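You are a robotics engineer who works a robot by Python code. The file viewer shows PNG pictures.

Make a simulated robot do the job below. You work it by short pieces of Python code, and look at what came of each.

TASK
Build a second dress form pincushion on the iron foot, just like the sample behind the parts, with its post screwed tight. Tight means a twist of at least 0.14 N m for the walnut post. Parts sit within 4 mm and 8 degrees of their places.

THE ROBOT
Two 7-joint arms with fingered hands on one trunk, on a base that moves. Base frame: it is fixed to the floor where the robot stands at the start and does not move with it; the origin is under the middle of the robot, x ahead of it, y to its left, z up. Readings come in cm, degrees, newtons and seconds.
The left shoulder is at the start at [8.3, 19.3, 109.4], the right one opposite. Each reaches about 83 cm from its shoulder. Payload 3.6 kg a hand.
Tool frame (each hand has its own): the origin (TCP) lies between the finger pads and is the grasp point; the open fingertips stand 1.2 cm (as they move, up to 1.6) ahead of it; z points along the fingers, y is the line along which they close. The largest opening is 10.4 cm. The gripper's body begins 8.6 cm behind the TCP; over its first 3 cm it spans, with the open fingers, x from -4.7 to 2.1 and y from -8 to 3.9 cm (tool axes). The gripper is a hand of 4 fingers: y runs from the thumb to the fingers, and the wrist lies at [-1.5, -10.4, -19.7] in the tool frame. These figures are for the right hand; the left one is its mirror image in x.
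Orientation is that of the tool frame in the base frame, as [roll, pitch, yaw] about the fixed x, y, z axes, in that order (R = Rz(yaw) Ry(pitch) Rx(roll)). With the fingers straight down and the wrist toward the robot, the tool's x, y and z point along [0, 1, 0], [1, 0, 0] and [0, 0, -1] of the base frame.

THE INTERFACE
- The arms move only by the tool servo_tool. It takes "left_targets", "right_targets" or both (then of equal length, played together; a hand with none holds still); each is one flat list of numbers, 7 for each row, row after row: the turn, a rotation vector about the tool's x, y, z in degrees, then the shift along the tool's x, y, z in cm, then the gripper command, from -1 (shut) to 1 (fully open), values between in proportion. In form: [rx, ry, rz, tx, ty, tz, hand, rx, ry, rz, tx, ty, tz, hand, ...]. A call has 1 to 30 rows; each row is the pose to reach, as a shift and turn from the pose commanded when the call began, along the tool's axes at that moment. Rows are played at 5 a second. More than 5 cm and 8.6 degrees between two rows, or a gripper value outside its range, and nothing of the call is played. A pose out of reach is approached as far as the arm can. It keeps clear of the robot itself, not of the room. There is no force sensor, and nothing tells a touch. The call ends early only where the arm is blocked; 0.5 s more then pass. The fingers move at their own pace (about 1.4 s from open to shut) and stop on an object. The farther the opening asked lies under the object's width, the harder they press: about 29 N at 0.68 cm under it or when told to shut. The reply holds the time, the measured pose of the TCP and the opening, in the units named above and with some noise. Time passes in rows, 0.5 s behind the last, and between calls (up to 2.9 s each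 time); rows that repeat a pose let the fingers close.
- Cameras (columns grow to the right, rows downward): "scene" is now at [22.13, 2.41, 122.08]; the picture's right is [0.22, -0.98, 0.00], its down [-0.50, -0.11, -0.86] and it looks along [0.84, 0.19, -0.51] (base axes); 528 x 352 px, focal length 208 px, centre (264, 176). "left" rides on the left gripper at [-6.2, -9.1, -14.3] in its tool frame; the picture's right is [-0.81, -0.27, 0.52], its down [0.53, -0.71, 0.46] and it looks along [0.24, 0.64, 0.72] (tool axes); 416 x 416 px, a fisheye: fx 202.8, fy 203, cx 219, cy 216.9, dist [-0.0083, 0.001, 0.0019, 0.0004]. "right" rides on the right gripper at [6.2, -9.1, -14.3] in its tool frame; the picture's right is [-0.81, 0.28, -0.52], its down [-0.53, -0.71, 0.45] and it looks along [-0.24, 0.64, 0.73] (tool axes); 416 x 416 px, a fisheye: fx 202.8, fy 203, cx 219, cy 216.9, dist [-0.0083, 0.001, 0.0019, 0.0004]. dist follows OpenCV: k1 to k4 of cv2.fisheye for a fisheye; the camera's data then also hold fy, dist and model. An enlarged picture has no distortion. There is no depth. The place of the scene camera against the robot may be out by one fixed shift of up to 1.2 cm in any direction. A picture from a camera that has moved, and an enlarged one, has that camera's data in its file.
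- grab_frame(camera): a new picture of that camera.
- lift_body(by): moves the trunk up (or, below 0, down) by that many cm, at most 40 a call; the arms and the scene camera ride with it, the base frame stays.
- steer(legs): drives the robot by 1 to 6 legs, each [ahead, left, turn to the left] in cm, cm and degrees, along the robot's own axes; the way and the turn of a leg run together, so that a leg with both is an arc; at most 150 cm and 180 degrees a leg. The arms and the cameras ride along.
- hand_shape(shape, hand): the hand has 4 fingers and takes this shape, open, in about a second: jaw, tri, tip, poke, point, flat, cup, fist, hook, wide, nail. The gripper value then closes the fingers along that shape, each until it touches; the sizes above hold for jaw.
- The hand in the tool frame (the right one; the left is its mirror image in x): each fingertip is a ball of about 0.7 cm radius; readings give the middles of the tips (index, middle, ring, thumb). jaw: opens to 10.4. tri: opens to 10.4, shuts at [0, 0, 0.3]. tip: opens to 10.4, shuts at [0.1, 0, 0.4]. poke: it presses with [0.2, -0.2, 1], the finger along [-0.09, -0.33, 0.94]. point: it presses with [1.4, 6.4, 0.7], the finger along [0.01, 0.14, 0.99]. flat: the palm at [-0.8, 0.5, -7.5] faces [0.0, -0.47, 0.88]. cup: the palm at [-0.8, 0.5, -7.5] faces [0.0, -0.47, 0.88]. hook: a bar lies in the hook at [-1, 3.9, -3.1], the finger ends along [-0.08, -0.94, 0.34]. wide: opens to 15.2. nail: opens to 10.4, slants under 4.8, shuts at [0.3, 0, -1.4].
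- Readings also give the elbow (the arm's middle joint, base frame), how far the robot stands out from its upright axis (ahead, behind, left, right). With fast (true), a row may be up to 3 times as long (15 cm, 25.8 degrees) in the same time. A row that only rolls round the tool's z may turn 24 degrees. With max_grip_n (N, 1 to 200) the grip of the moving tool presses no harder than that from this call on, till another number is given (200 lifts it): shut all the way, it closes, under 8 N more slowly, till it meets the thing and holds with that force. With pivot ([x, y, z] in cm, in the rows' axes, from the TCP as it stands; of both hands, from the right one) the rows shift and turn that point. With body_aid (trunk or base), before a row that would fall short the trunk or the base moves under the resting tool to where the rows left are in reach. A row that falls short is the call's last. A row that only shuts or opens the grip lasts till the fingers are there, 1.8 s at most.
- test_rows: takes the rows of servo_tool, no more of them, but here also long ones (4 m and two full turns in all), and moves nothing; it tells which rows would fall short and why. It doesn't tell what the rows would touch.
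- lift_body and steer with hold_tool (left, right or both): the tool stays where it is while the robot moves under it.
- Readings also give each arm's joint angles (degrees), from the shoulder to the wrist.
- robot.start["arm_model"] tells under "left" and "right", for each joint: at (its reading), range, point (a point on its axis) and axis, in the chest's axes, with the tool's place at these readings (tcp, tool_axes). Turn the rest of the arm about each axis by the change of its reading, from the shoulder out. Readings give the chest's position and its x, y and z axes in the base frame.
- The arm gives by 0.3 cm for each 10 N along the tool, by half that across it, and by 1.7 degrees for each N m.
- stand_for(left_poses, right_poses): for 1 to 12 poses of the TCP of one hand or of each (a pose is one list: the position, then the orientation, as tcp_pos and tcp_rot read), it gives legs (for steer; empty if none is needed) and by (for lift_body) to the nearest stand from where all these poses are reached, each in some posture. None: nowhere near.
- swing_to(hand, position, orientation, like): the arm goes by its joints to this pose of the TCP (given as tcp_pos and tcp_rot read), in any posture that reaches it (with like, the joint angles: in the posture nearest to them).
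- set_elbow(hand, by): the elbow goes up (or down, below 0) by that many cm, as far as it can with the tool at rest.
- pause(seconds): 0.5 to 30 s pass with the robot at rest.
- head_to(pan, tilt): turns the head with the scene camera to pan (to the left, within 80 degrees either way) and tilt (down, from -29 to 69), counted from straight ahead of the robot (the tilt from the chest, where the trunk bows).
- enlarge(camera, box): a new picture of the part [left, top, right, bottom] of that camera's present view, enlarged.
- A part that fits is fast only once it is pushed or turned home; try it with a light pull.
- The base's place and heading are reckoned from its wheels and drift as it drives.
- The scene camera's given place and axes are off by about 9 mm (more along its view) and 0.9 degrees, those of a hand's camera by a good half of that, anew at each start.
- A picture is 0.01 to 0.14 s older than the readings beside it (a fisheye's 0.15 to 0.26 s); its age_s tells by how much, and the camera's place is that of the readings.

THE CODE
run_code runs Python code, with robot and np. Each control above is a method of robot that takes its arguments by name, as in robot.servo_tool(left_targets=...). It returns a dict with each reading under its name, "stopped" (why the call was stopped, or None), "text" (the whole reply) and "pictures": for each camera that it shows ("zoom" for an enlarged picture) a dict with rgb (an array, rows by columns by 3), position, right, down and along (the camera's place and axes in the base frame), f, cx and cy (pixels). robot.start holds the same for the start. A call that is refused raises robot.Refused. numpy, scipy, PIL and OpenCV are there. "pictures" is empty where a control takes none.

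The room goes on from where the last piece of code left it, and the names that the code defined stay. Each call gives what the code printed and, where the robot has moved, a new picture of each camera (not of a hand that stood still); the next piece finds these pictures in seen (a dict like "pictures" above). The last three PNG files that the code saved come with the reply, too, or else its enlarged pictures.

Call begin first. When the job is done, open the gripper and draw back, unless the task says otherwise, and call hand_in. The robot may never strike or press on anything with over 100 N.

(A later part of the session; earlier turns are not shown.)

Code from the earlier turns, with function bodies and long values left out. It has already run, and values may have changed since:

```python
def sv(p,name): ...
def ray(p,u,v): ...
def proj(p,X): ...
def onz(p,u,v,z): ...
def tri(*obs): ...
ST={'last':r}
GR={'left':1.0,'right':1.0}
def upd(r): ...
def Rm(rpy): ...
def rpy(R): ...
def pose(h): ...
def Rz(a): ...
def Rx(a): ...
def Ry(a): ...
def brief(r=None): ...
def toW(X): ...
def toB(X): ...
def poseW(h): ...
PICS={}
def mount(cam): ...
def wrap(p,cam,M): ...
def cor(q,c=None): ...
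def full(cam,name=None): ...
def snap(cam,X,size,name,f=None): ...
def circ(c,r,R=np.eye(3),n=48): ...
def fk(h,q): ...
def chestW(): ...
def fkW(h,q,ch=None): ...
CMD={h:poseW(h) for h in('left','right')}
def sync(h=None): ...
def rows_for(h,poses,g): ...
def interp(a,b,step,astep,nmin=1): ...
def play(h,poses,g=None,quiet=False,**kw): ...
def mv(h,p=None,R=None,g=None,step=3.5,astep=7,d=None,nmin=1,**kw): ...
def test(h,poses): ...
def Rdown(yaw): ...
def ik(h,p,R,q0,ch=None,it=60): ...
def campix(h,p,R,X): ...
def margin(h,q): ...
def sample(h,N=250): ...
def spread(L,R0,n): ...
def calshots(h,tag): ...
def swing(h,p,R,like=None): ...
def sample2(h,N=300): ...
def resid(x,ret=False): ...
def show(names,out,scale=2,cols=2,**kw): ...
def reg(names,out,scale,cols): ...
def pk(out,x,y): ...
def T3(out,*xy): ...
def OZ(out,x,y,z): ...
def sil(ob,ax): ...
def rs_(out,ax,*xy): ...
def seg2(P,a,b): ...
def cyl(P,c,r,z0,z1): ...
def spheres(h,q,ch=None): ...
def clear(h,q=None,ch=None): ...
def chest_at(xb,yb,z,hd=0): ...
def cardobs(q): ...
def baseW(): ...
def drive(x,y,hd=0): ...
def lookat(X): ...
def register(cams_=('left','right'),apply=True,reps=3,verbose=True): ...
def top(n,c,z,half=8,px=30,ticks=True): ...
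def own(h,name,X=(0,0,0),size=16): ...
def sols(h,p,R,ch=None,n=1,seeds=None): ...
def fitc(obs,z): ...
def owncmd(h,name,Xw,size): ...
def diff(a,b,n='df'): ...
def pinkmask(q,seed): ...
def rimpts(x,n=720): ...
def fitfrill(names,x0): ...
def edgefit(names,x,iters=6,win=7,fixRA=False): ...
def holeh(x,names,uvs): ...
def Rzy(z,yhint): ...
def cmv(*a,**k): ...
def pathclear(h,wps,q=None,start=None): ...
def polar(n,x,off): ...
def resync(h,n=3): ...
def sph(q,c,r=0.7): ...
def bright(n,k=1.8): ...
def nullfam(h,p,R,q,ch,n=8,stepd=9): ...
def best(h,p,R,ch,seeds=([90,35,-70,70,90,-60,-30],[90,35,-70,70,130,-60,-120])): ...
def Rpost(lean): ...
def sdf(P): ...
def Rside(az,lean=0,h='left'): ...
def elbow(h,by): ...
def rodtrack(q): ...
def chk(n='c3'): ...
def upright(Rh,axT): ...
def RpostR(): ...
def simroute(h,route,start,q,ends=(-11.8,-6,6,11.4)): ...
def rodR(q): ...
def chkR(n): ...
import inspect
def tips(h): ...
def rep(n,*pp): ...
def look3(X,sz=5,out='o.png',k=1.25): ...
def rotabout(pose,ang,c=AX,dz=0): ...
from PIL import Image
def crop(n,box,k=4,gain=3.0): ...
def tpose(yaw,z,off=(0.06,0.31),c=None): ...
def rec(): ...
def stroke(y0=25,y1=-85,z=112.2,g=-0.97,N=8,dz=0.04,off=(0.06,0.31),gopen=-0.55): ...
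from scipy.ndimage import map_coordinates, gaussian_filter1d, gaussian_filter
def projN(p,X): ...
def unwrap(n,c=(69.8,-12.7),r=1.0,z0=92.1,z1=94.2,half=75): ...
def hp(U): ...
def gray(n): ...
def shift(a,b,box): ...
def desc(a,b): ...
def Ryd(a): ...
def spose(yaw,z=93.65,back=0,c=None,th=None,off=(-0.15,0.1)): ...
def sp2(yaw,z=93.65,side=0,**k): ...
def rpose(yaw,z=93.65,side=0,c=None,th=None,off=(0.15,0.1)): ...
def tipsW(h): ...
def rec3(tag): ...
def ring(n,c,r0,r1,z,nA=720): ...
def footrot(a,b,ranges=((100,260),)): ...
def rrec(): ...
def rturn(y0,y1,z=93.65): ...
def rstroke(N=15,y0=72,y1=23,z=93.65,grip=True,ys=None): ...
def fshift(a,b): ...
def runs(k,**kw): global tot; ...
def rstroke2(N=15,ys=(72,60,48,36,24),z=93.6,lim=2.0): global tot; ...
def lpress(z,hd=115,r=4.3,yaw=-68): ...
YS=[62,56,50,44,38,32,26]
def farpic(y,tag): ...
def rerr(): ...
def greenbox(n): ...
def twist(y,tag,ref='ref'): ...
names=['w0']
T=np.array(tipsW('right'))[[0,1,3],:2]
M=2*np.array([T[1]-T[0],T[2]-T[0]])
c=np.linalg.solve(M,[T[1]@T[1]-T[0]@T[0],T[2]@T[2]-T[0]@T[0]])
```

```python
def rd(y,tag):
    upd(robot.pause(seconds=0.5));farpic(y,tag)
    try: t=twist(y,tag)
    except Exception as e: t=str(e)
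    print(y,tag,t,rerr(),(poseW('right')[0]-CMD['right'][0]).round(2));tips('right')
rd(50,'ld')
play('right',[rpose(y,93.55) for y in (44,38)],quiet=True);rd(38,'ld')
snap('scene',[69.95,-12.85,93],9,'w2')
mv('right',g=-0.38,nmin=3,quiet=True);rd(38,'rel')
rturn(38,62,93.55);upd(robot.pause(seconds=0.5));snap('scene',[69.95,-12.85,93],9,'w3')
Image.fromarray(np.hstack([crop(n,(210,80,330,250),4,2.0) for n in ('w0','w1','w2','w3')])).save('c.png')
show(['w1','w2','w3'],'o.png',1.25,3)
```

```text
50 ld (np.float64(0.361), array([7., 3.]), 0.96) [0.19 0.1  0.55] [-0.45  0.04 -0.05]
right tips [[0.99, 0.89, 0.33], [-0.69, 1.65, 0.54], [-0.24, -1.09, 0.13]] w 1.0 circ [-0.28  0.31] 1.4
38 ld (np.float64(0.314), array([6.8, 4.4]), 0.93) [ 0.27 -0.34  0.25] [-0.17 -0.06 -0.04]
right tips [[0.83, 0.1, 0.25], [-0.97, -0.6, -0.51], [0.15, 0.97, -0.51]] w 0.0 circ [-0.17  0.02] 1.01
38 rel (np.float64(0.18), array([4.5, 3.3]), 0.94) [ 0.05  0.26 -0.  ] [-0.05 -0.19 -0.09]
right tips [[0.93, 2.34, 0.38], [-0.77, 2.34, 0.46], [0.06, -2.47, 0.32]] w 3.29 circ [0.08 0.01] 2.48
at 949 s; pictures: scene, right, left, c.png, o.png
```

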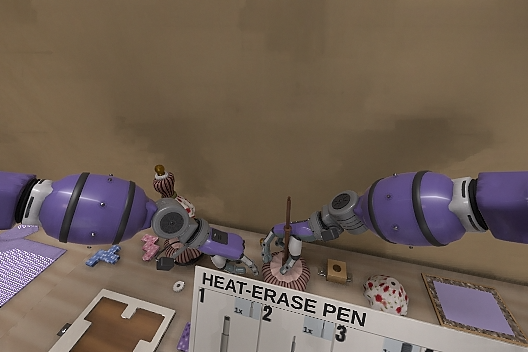

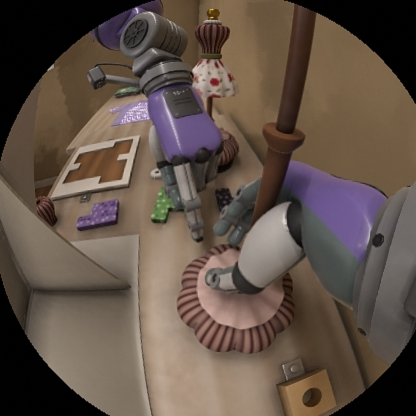

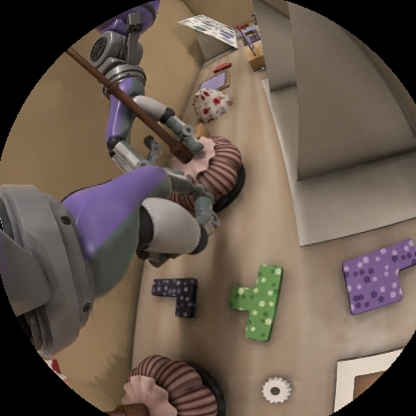

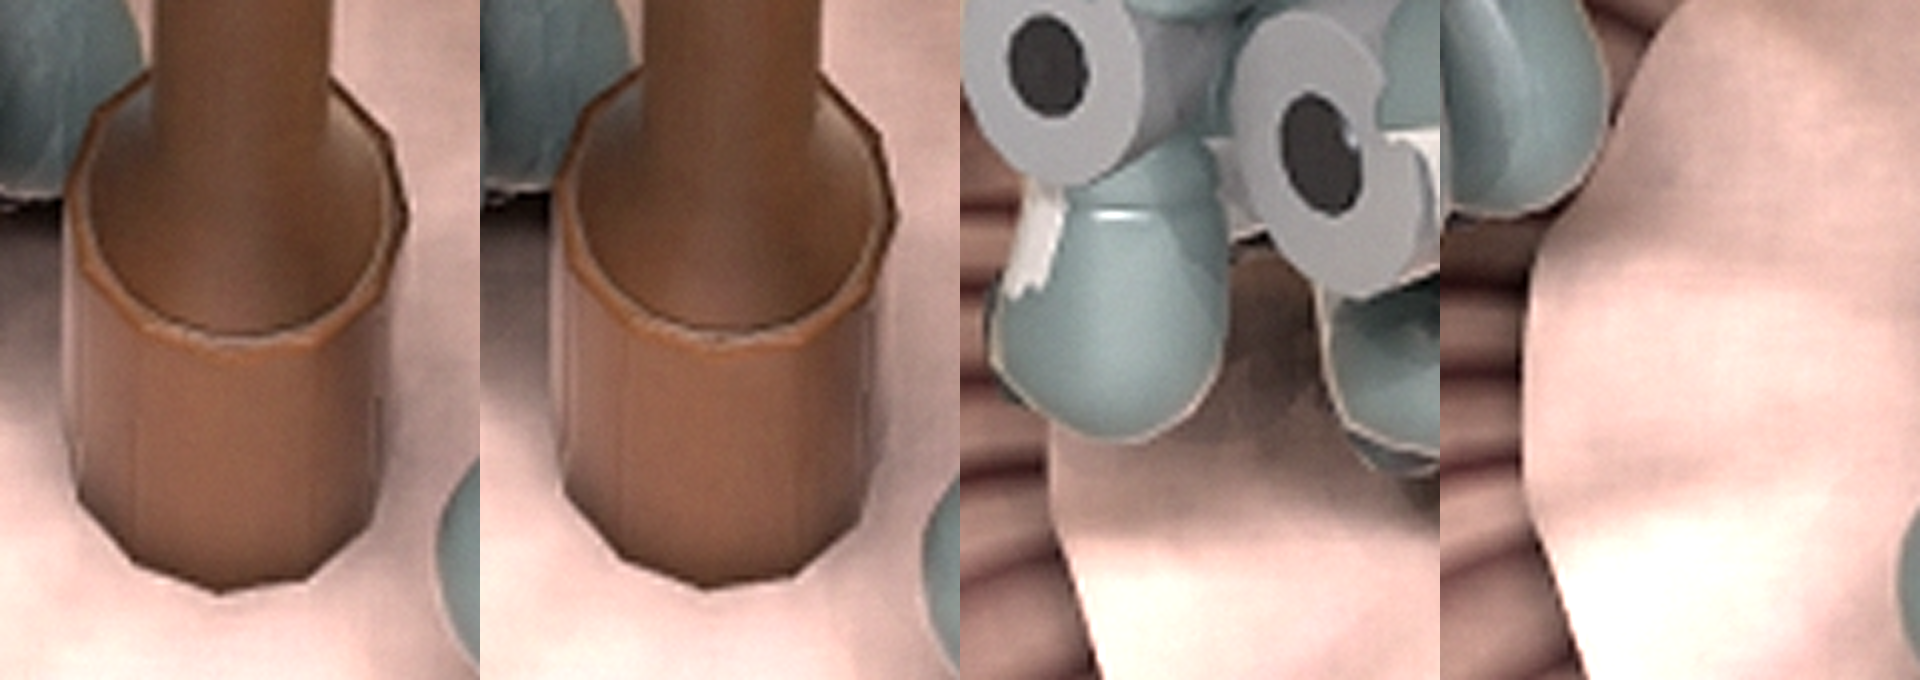

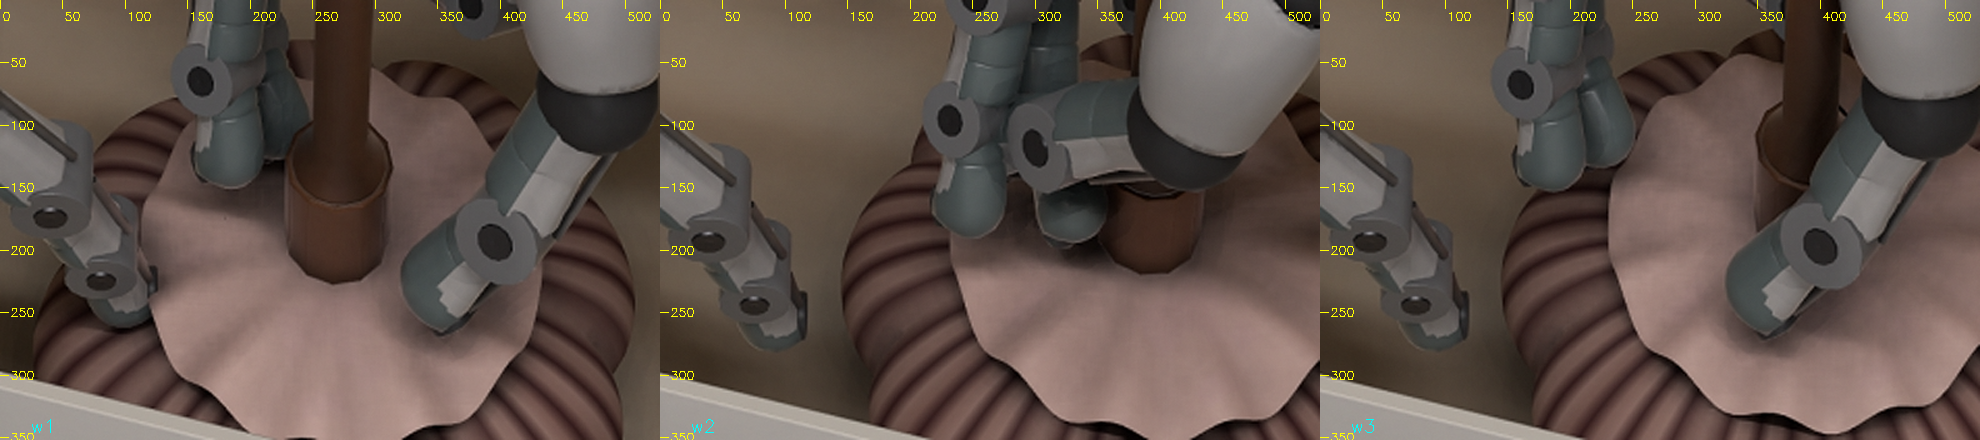

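```python
snap('scene',[70.3,-15.5,100],34,'a');snap('left',[70.3,-15.5,100],30,'b');snap('right',[70.3,-15.5,100],22,'c')
snap('scene',[70.3,-15.5,110],12,'d');snap('left',[70.3,-15.5,110],12,'e');snap('left',[70.3,-15.5,91],14,'f')
show(['a','b','c','d','e','f'],'o.png',1.25,3)
```

```text
at 949 s; pictures: o.png
```

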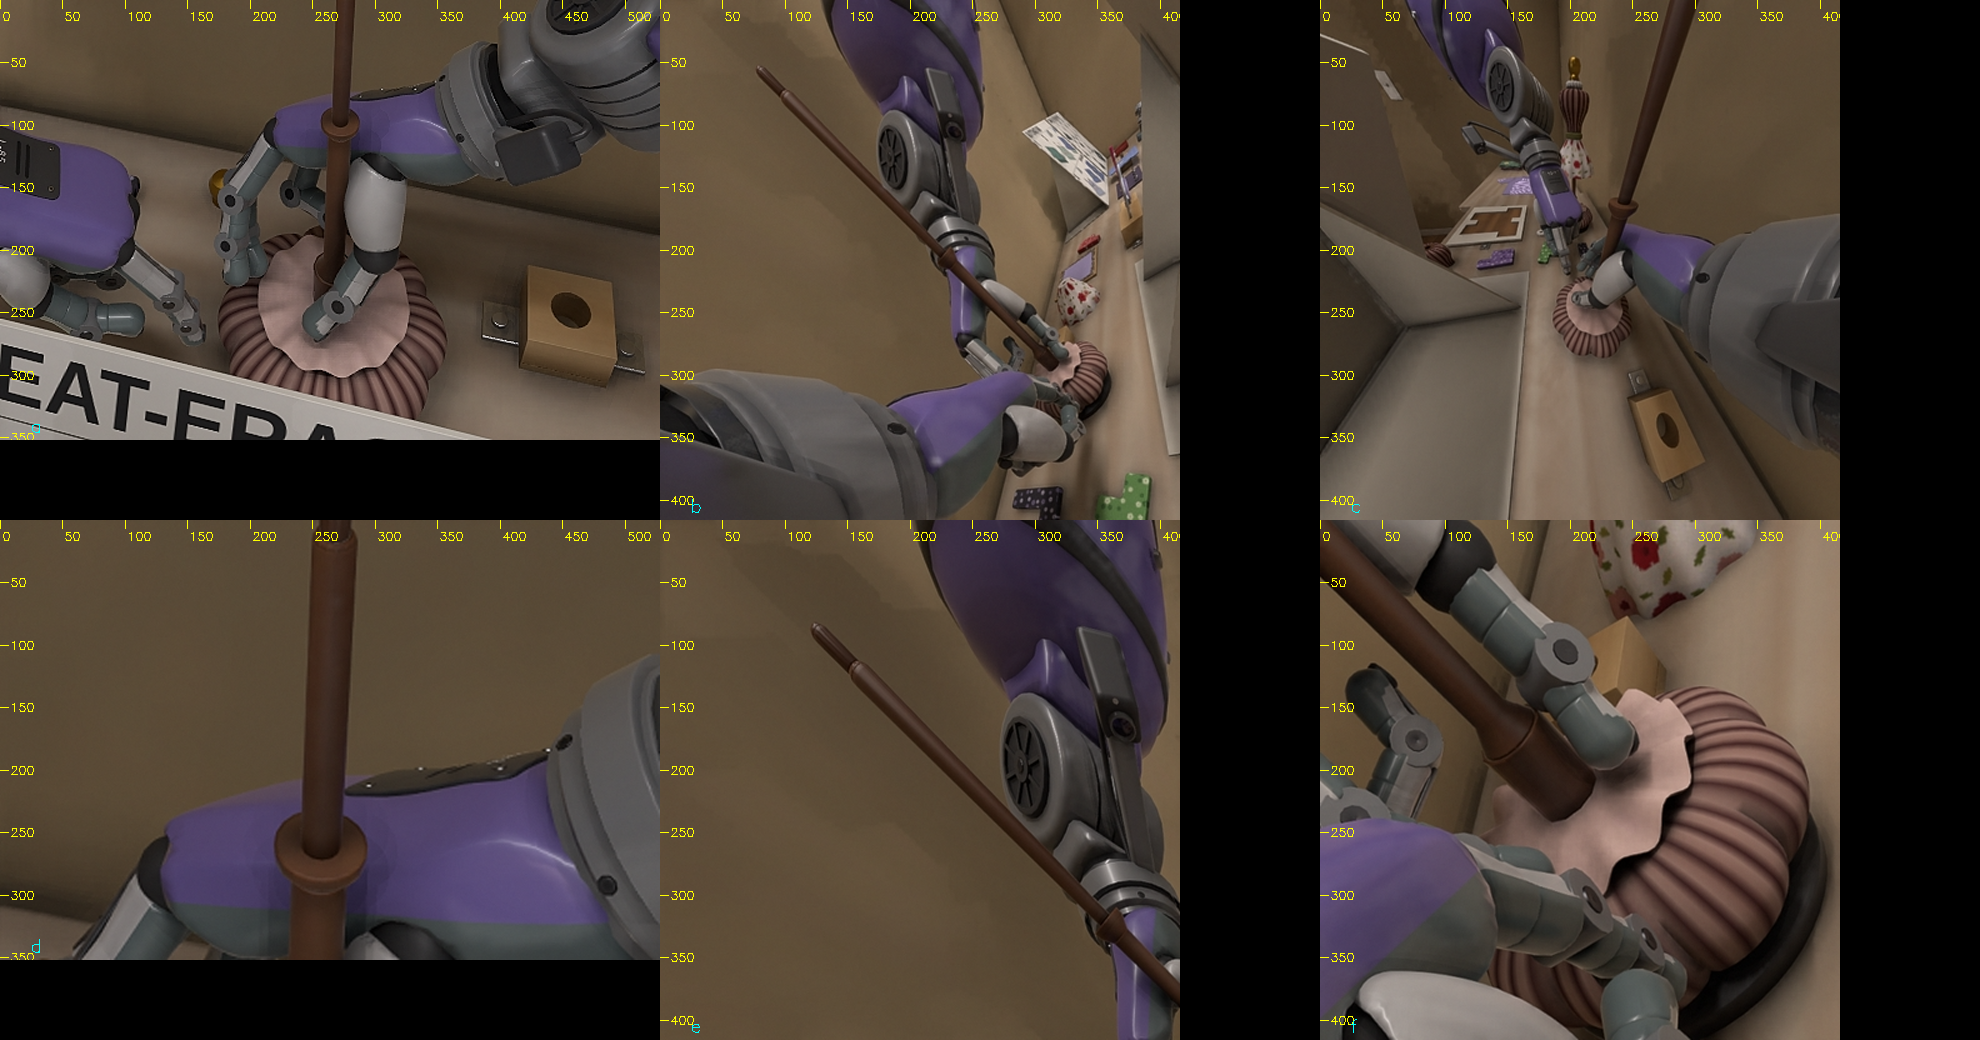

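```python
Fl=rep('F',(321,845),(1108,925),(1623,207));Sh=rep('Sh',(335,535),(855,667));So=rep('So',(333,268),(1512,735))
print((Sh-So)/np.linalg.norm(Sh-So))
p,R=poseW('right');R0=Rdown(62)
for X in (So,Fl): print(R0.T@(X-p),R.T@(X-p))
```

```text
F [ 71.2  -15.52 105.63] [0.29 0.15 0.15]
Sh [ 71.13 -15.37 113.85] [0.14 0.14]
So [ 71.12 -15.83  94.34] [0.24 0.24]
[0.   0.02 1.  ]
[-2.3  -1.84 -0.9 ] [-1.54 -1.85 -1.92]
[ -2.22  -1.53 -12.19] [  4.12  -1.49 -11.69]
at 949 s; pictures: none, as the robot has not moved
```

```python
PA=np.array([71.15,-15.65])
print(pathclear('right',[rpose(55,93.8)]))
mv('right',*rpose(55,93.8),step=0.7)
cmv('left',CMD['left'][0]+[-1,1,9])
upd(robot.hand_shape(shape='hook',hand='left'));GR['left']=1
print(ST['last']['left_fingertips'],ST['last']['left_gripper_width'])
p,R=poseW('left');X=p+R@np.array([0,1.5,-4])
snap('scene',X,16,'a');snap('right',X,16,'b');snap('left',X,14,'c')
mv('left',g=-1,max_grip_n=30);upd(robot.pause(seconds=1.0))
print(ST['last']['left_fingertips'],ST['last']['left_gripper_width'])
snap('scene',X,16,'d');snap('right',X,16,'e');snap('left',X,14,'f')
show(['a','b','c','d','e','f'],'o.png',1.25,3)
```

```text
((5.2, 'hand', 'build', 15), 14)
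right at [ 71.15 -15.88  93.74] [179.7 -30.  145.5] err [-0.06 -0.07 -0.06] [ 0.21 -0.15  0.35] w 3.27 q [106.9, 20.5, -132.5, 82.3, -7.8, 24.0, 130.3]
left at [65.88 -1.3  99.56] [180.   -0.2  21.9] err [-0.15  0.19  0.11] [ 0.07 -0.19 -0.1 ] w 0.02 q [113.0, 68.2, -119.7, 117.3, 102.2, -35.7, -30.6] clear (5.7, 'wrist', 'sample')
[[-0.8, 3.32, -1.58], [0.98, 3.79, -1.01], [2.83, 3.34, -1.4], [-4.63, 5.01, -4.16]] 3.99
left at [65.89 -1.31 99.57] [180.   -0.2  21.9] err [-0.14  0.18  0.12] [ 0.07 -0.19 -0.1 ] w 0.0 q [113.0, 68.1, -119.7, 117.3, 102.3, -35.7, -30.6]
[[-0.79, 0.08, -6.21], [1.03, -0.05, -6.19], [2.66, -0.13, -6.23], [-3.86, 5.27, -4.35]] 0.0
at 957 s; pictures: scene, right, left, o.png
```

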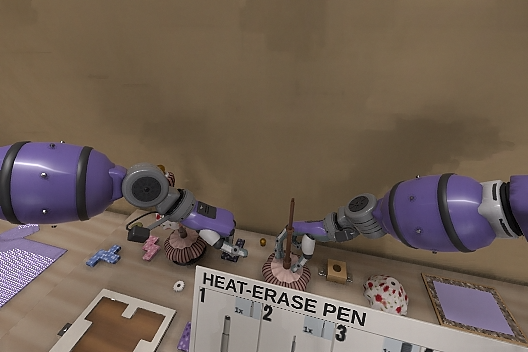

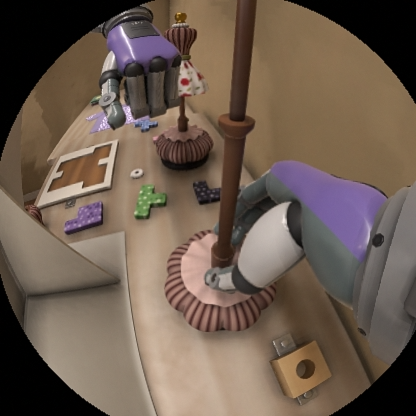

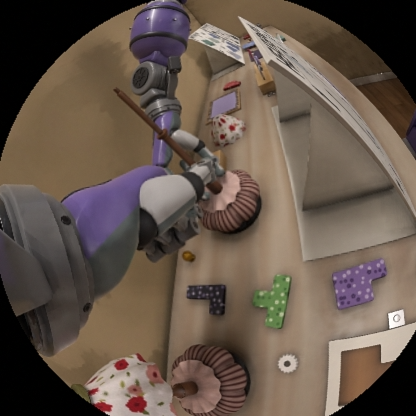

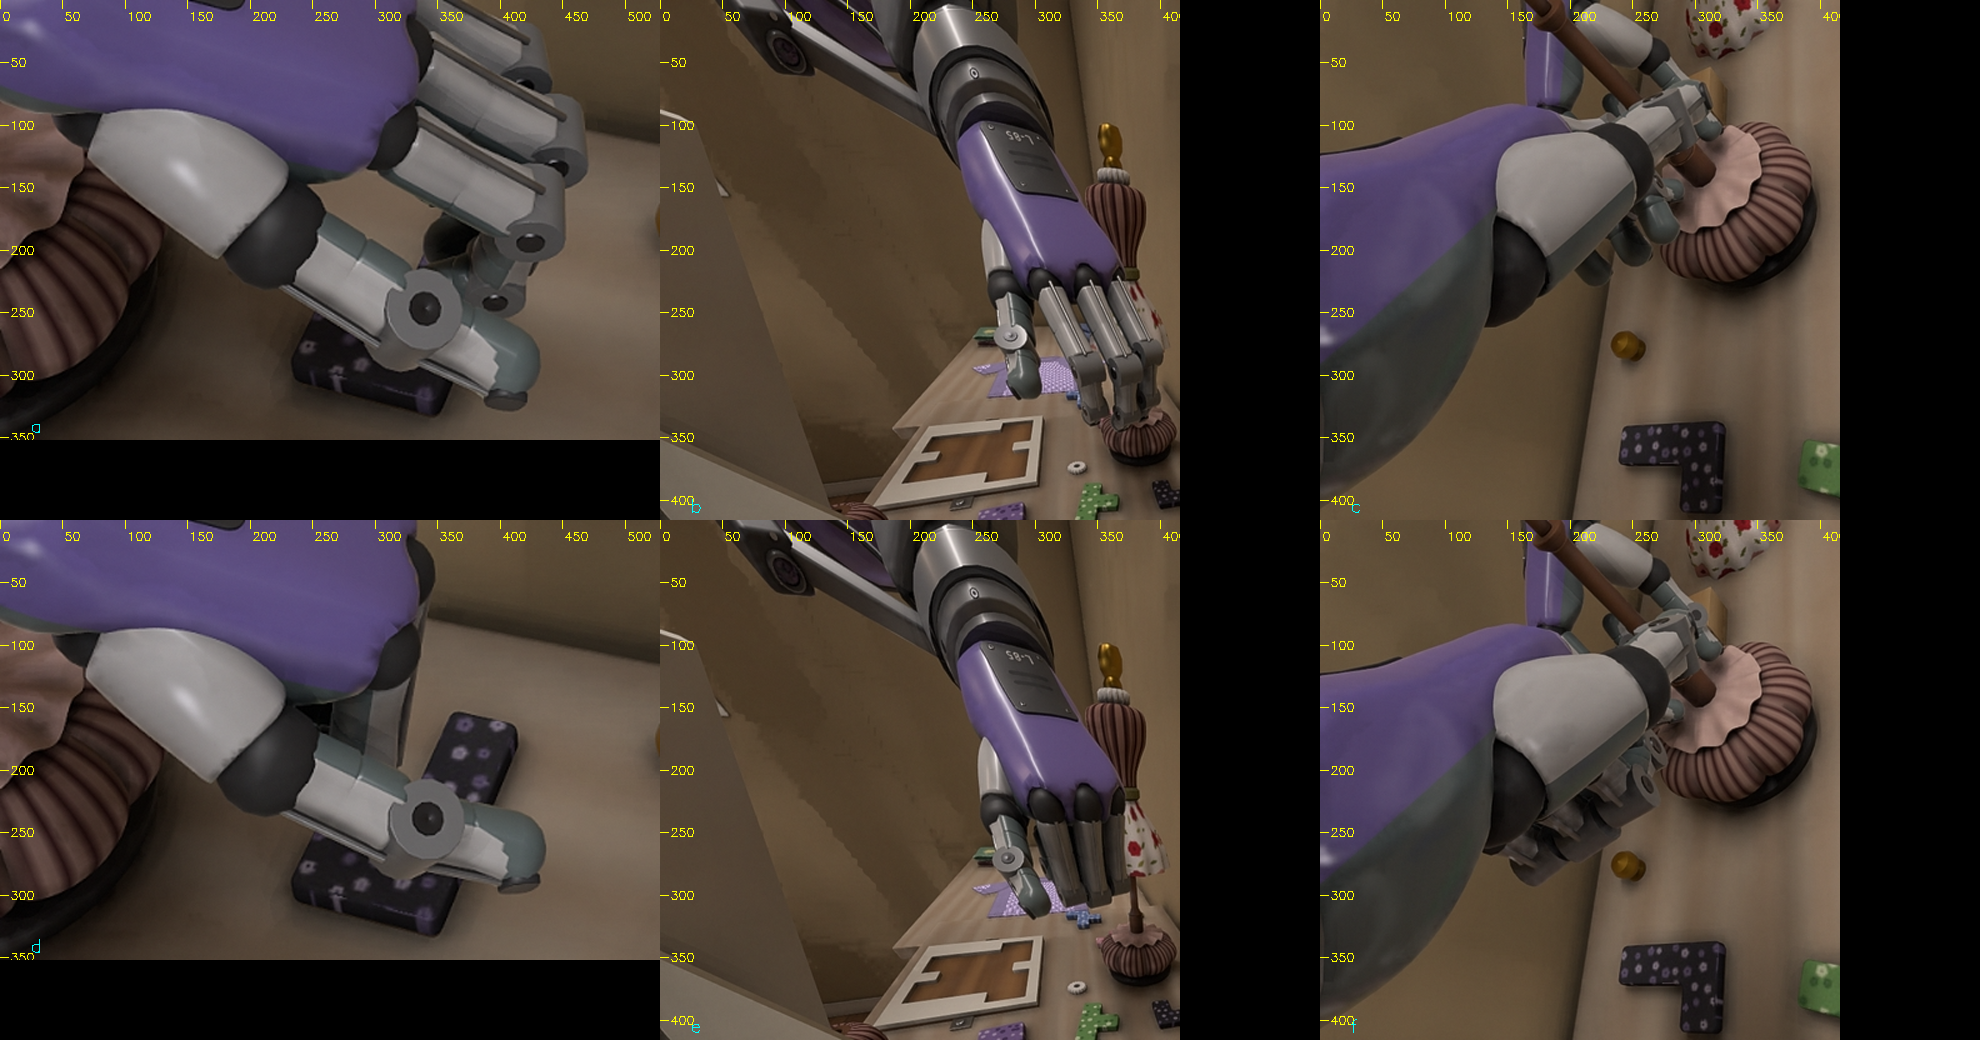

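```python
upd(robot.hand_shape(shape='point',hand='left'));GR['left']=1
cmv('left',np.array([65.5,0.5,101.]),Rdown(-60))
upd(robot.pause(seconds=0.5))
snap('left',[71.15,-15.65,91.5],12,'m0');snap('scene',[71.15,-15.65,93],9,'m0s')
mv('right',*rpose(55,93.6),quiet=True)
mv('right',g=-1,max_grip_n=14,quiet=True);tips('right');print((poseW('right')[0]-CMD['right'][0]).round(2))
for dz in (0.15,0.15,0.15,0.15):
    mv('right',d=[0,0,dz],quiet=True);upd(robot.pause(seconds=0.5));print(CMD['right'][0][2].round(2),(poseW('right')[0]-CMD['right'][0]).round(2))
tips('right')
snap('left',[71.15,-15.65,91.5],12,'m1');snap('scene',[71.15,-15.65,93],9,'m1s');snap('left',[71.15,-15.65,87],14,'m2')
show(['m0','m1','m2','m0s','m1s'],'o.png',1.25,3)
```

```text
left at [ 65.54   0.63 101.05] [179.9  -0.3  30.1] err [0.04 0.13 0.05] [ 0.06 -0.31  0.1 ] w 0.0 q [116.1, 73.9, -120.1, 121.4, 95.4, -36.9, -19.5] clear (6.4, 'wrist', 'sample')
right tips [[0.88, 1.13, 0.41], [-0.77, 1.28, 0.5], [0.06, -1.79, 0.28]] w 1.21 circ [-0.07 -0.18] 1.62
[-0.09 -0.12  0.09]
93.75 [-0.04  0.04 -0.09]
93.9 [-0.1   0.   -0.19]
94.05 [-0.17 -0.07 -0.21]
94.2 [-0.12  0.03 -0.12]
right tips [[0.82, 0.94, 0.34], [-0.79, 1.18, 0.53], [-0.17, -1.69, 0.3]] w 1.03 circ [-0.17 -0.19] 1.5
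at 966 s; pictures: scene, right, left, o.png
```

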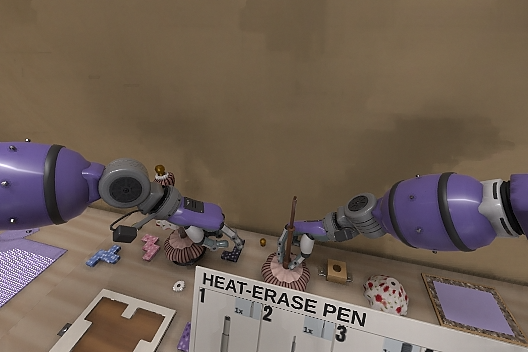

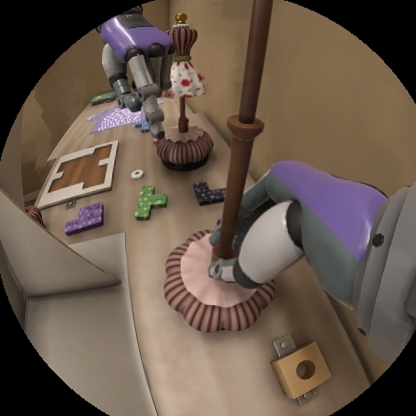

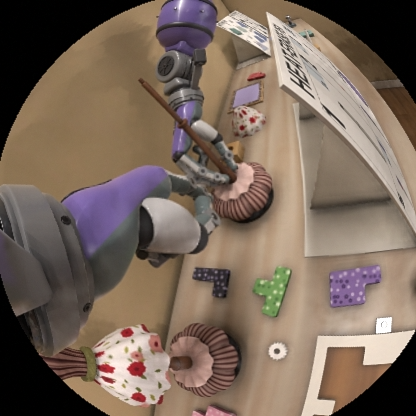

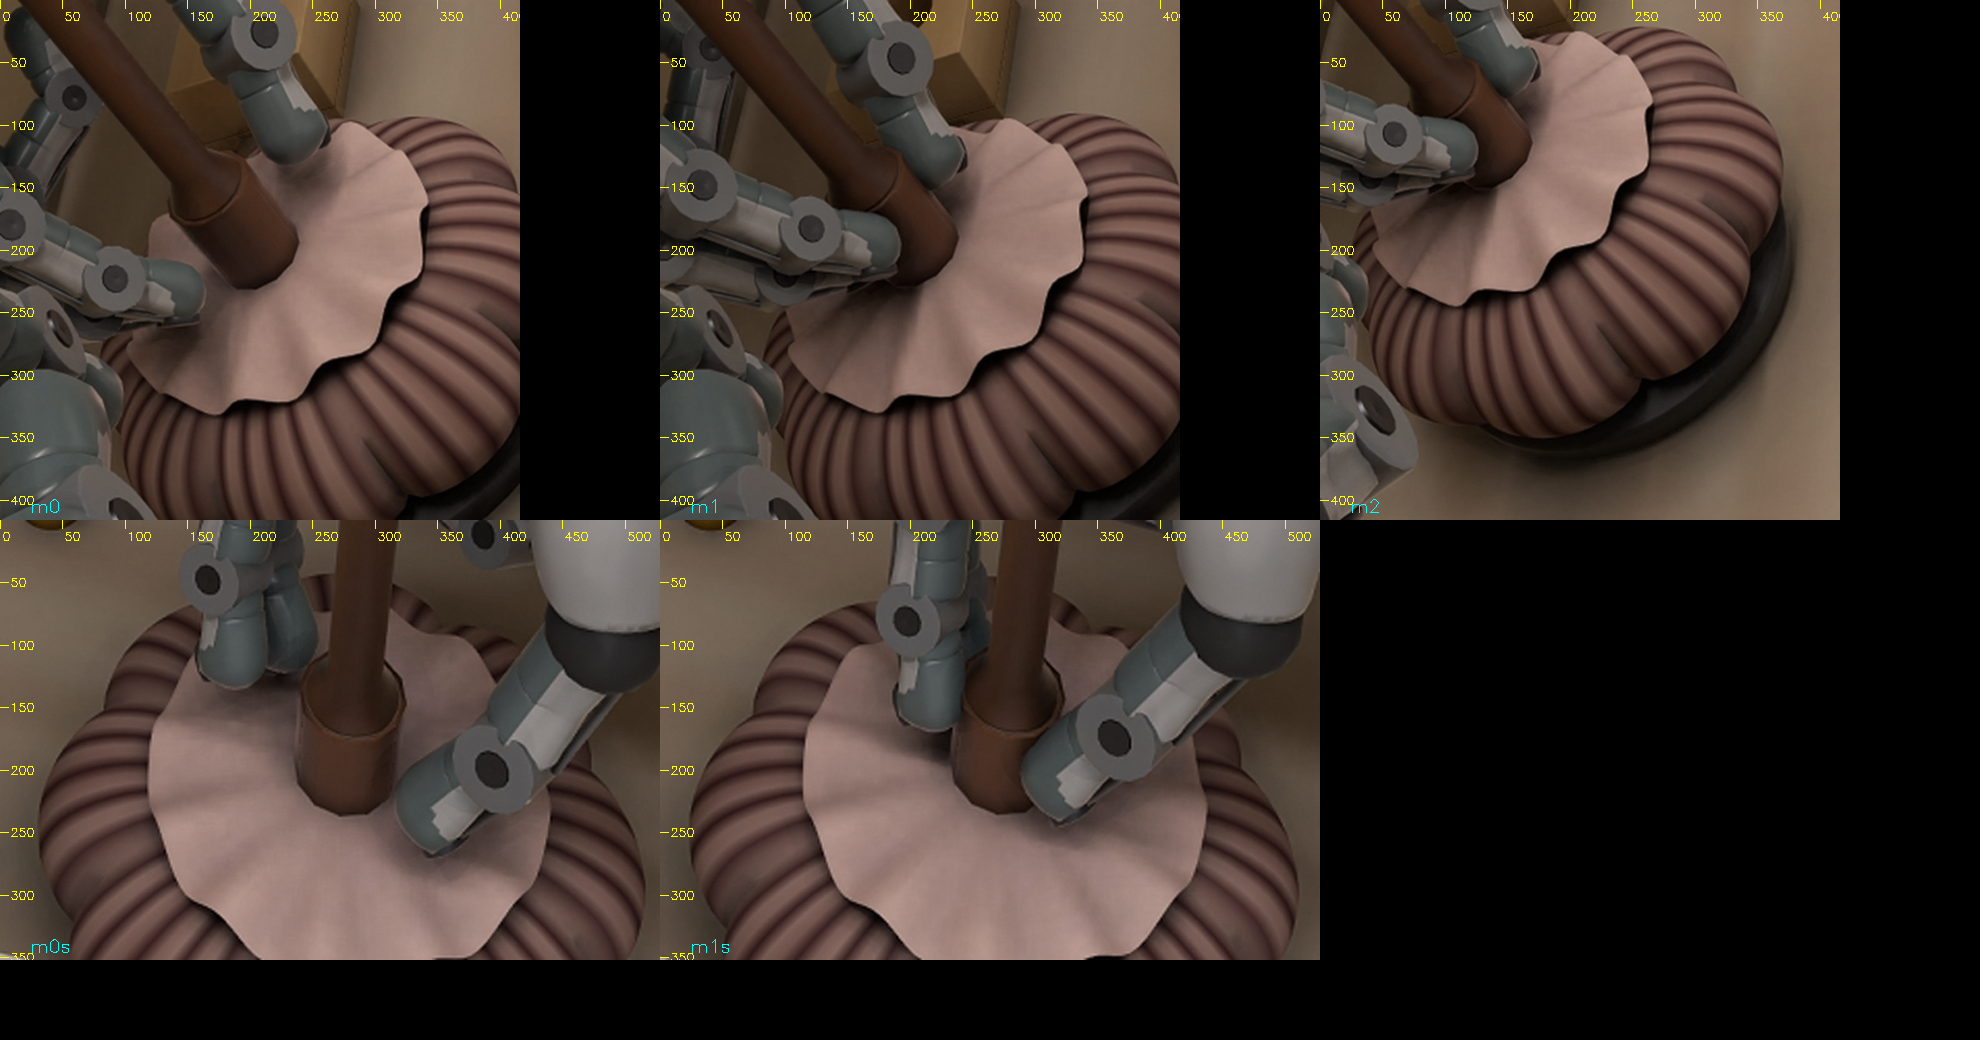

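```python
PA=np.array([69.9,-12.8])
mv('right',*rpose(55,94.1),step=0.4);tips('right')
mv('right',*rpose(55,93.6),step=0.25);tips('right')
mv('right',g=-0.35,nmin=3)
upd(robot.pause(seconds=1.0))
snap('left',[69.9,-12.8,91.5],12,'m1');snap('scene',[69.9,-12.8,93],9,'m1s');snap('right',[69.9,-12.8,93],7,'m2')
snap('scene',[69.9,-12.8,105.8],6,'d');snap('left',[69.9,-12.8,105.8],6,'e');snap('right',[69.9,-12.8,105.8],6,'f')
show(['m1s','m1','m2','d','e','f'],'o.png',1.25,3)
```

```text
right at [ 69.96 -12.99  93.94] [179.8 -30.  145.3] err [-0.   -0.02 -0.16] [ 0.14 -0.1   0.2 ] w 1.05 q [107.4, 17.1, -132.8, 84.2, -6.9, 20.0, 132.2]
right tips [[0.96, 0.91, 0.3], [-0.87, 1.15, 0.45], [0.01, -1.6, 0.26]] w 1.05 circ [-0.11 -0.12] 1.48
right at [ 69.71 -12.95  93.78] [179.7 -30.1 145.5] err [-0.25  0.02  0.18] [ 0.27 -0.07  0.35] w 1.05 q [106.9, 16.9, -132.6, 83.8, -6.9, 20.1, 132.0]
right tips [[0.92, 0.99, 0.46], [-0.81, 1.15, 0.34], [0.01, -1.6, 0.26]] w 1.05 circ [-0.06 -0.12] 1.48
right at [ 69.87 -13.    93.55] [179.8 -29.9 145.3] err [-0.09 -0.03 -0.05] [ 0.09 -0.18  0.2 ] w 3.29 q [106.6, 17.0, -132.7, 83.5, -7.0, 20.1, 131.8]
at 971 s; pictures: scene, right, o.png
```

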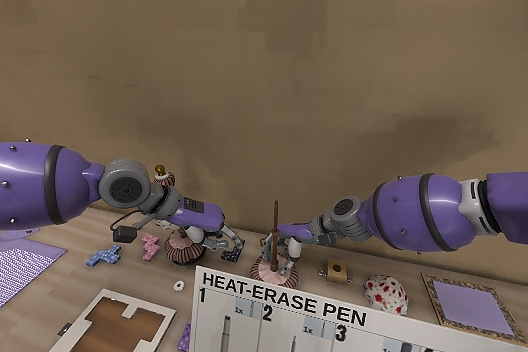

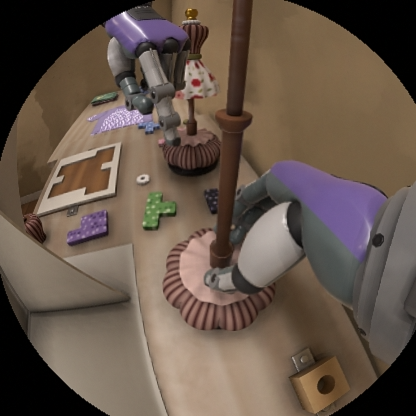

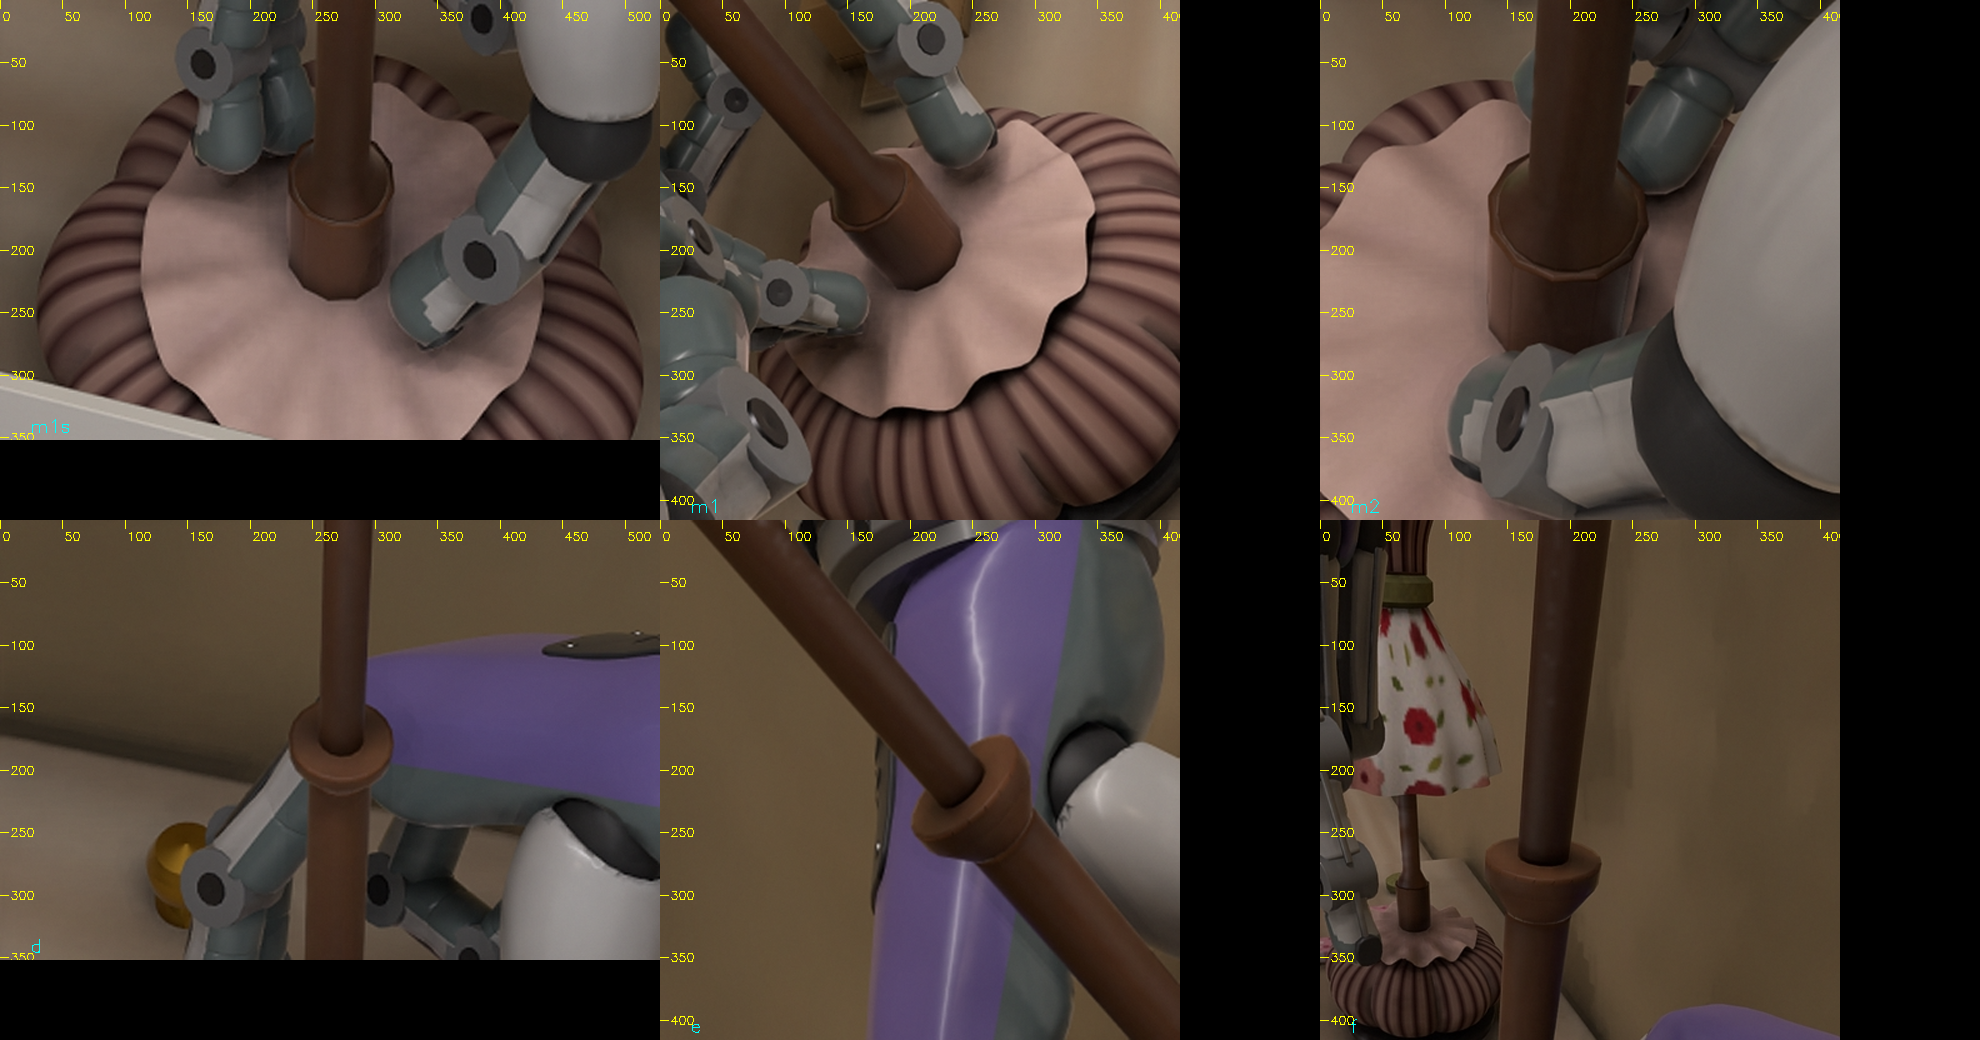

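```python
Fl=rep('F',(341,742),(962,793),(1544,857));So=rep('So',(341,180),(868,192),(1567,212))
snap('scene',[69.7,-12.9,90],14,'now')
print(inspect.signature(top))
def rect(n,c,z,half=7,px=420):
    g=np.linspace(half,-half,px);X=np.stack(np.broadcast_arrays(c[0]+g[:,None],c[1]+g[None,:],z+0*g[:,None]),-1)
    u,v=projN(PICS[n],X);return np.stack([map_coordinates(PICS[n]['rgb'][...,k].astype(float),[v,u],order=1) for k in range(3)],-1)
ims=[rect('r0s',(69.8,-12.7),89.3),rect('k32s',(69.93,-12.9),89.3),rect('now',Fl[:2],89.3),rect('k0',(69.8,-12.7),89.3),rect('m1',Fl[:2],89.3)]
Image.fromarray(np.clip(np.vstack([np.hstack(ims[:3]),np.hstack(ims[3:]+[ims[0]*0])])*1.5,0,255).astype(np.uint8)).resize((1890,1260)).save('c.png')
```

```text
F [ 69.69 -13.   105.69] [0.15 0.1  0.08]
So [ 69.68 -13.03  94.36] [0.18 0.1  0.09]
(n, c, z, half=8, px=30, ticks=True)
at 971 s; pictures: c.png
```

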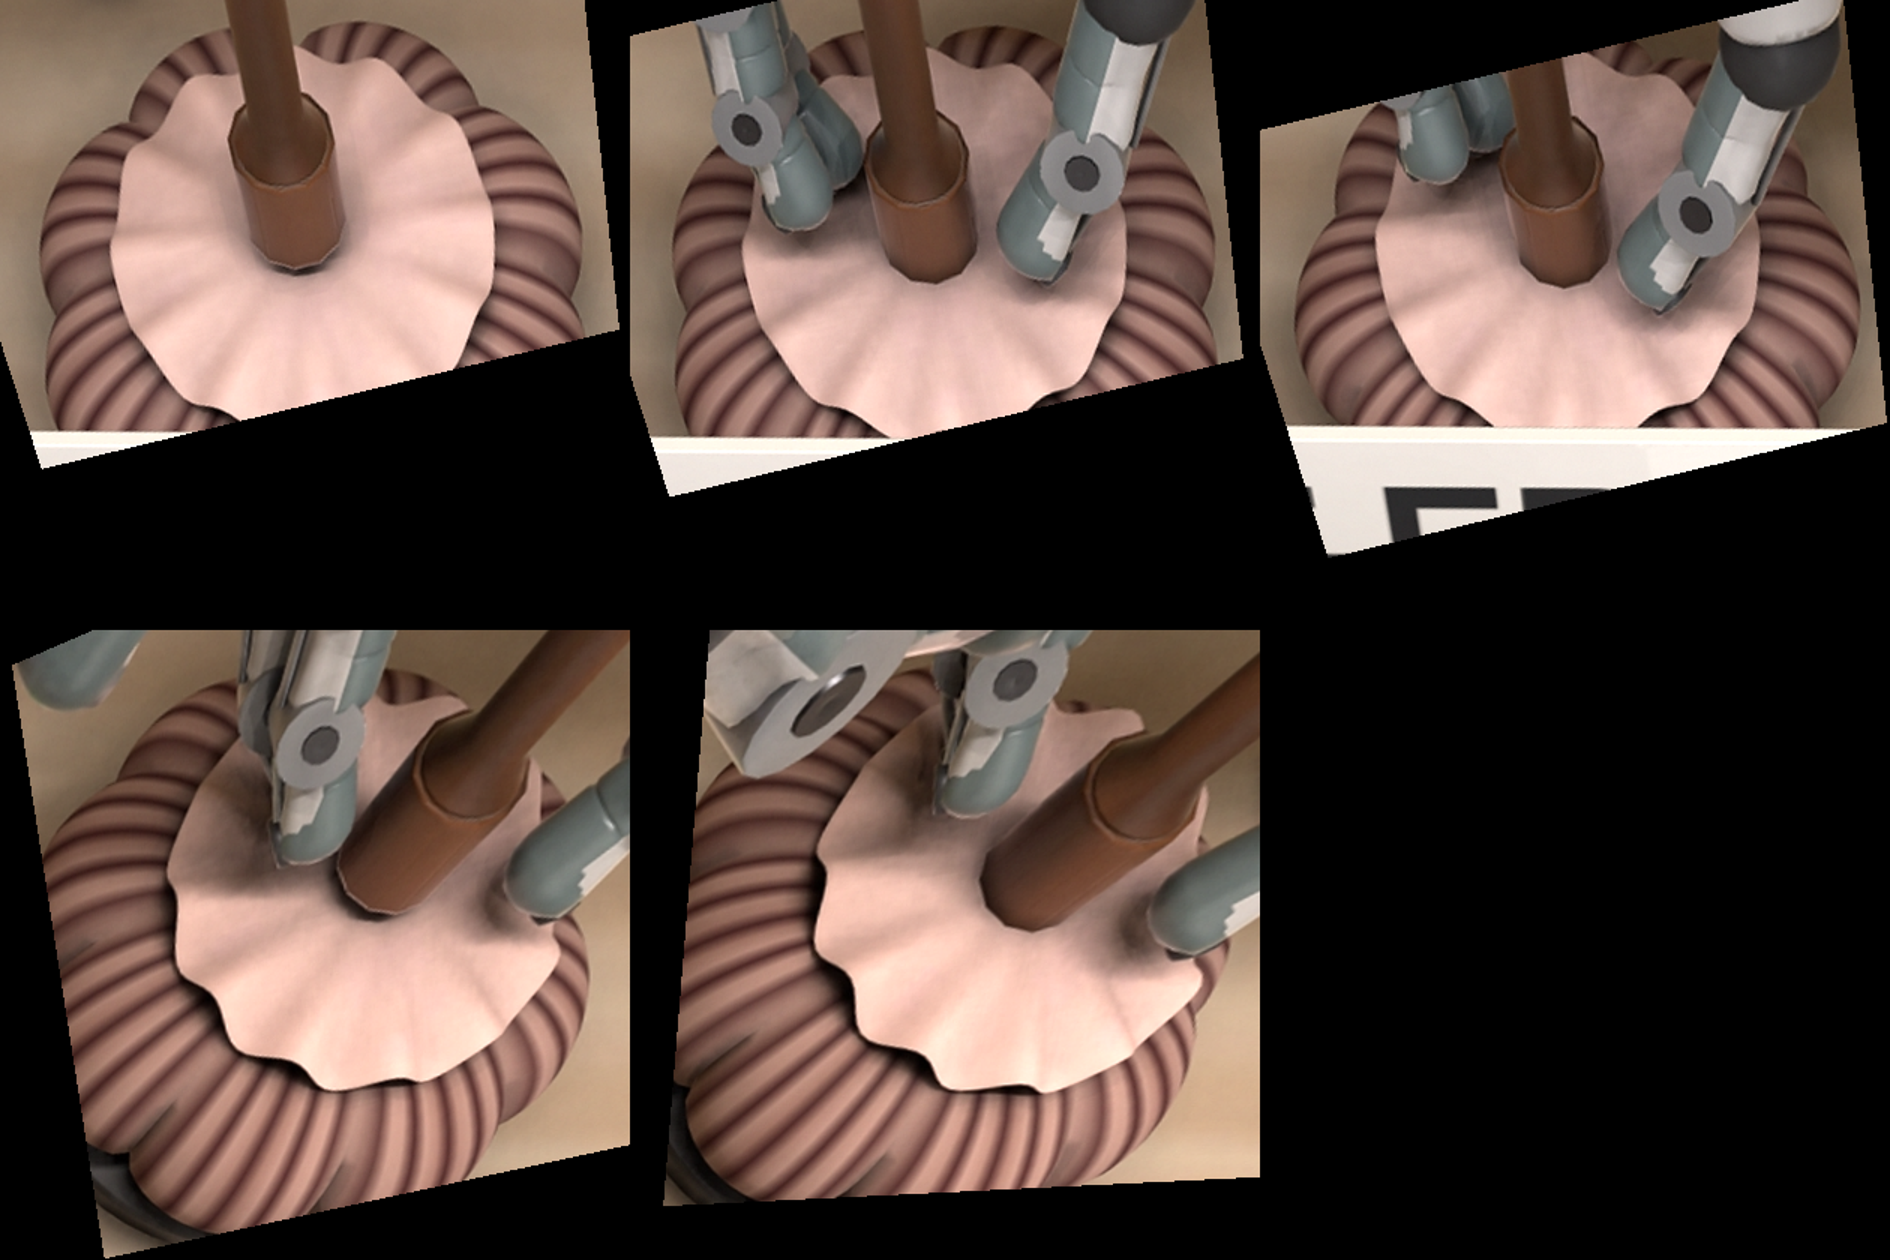

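```python
PA=np.array([69.68,-13.02]);PA2=PA.copy()
rturn(55,68,93.5)
cmv('left',*lpress(96));mv('left',*lpress(91),step=1.0,quiet=True)
z=91.0
while z>88.8:
    z-=0.25;mv('left',*lpress(z),quiet=True)
    e=poseW('left')[0]-CMD['left'][0]
    if e[2]>0.38: break
upd(robot.pause(seconds=0.5));print(z,(poseW('left')[0]-CMD['left'][0]).round(2))
def perr(): return (poseW('right')[0]-CMD['right'][0]).round(2)
print('open',perr());snap('scene',[PA[0],PA[1],93],9,'w0')
mv('right',g=-1,max_grip_n=14,quiet=True);upd(robot.pause(seconds=0.5));print('grip',perr(),rerr());tips('right')
for y in (60,52):
    mv('right',*rpose(y,93.5),quiet=True);print(y,perr(),rerr());tips('right')
snap('scene',[PA[0],PA[1],93],9,'w1')
show(['w0','w1'],'o.png',1.25,3)
```

```text
left at [66.69 -2.5  96.67] [-179.8    0.1   21.9] err [-0.07  0.16 -0.03] [ 0.15  0.17 -0.1 ] w 0.0 q [111.0, 63.4, -122.5, 114.3, 101.1, -30.8, -29.7] clear (4.3, 'wrist', 'sample')
90.25 [-0.12  0.13  0.37]
open [-0.19 -0.03 -0.04]
grip [-0.17  0.   -0.02] [-0.19 -0.46 -0.2 ]
right tips [[0.88, 1.43, 0.45], [-0.92, 1.55, 0.38], [-0.03, -1.44, 0.29]] w 1.4 circ [-0.11  0.16] 1.61
60 [-0.16 -0.03  0.01] [-0.13 -0.04  0.15]
right tips [[0.88, 1.34, 0.37], [-0.92, 1.55, 0.38], [-0.05, -1.31, 0.3]] w 1.4 circ [-0.16  0.22] 1.53
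52 [-0.33  0.05  0.03] [-0.12 -0.16  0.4 ]
right tips [[0.88, 1.34, 0.37], [-0.9, 1.61, 0.49], [-0.05, -1.31, 0.3]] w 1.38 circ [-0.2   0.23] 1.55
at 980 s; pictures: scene, right, left, o.png
```

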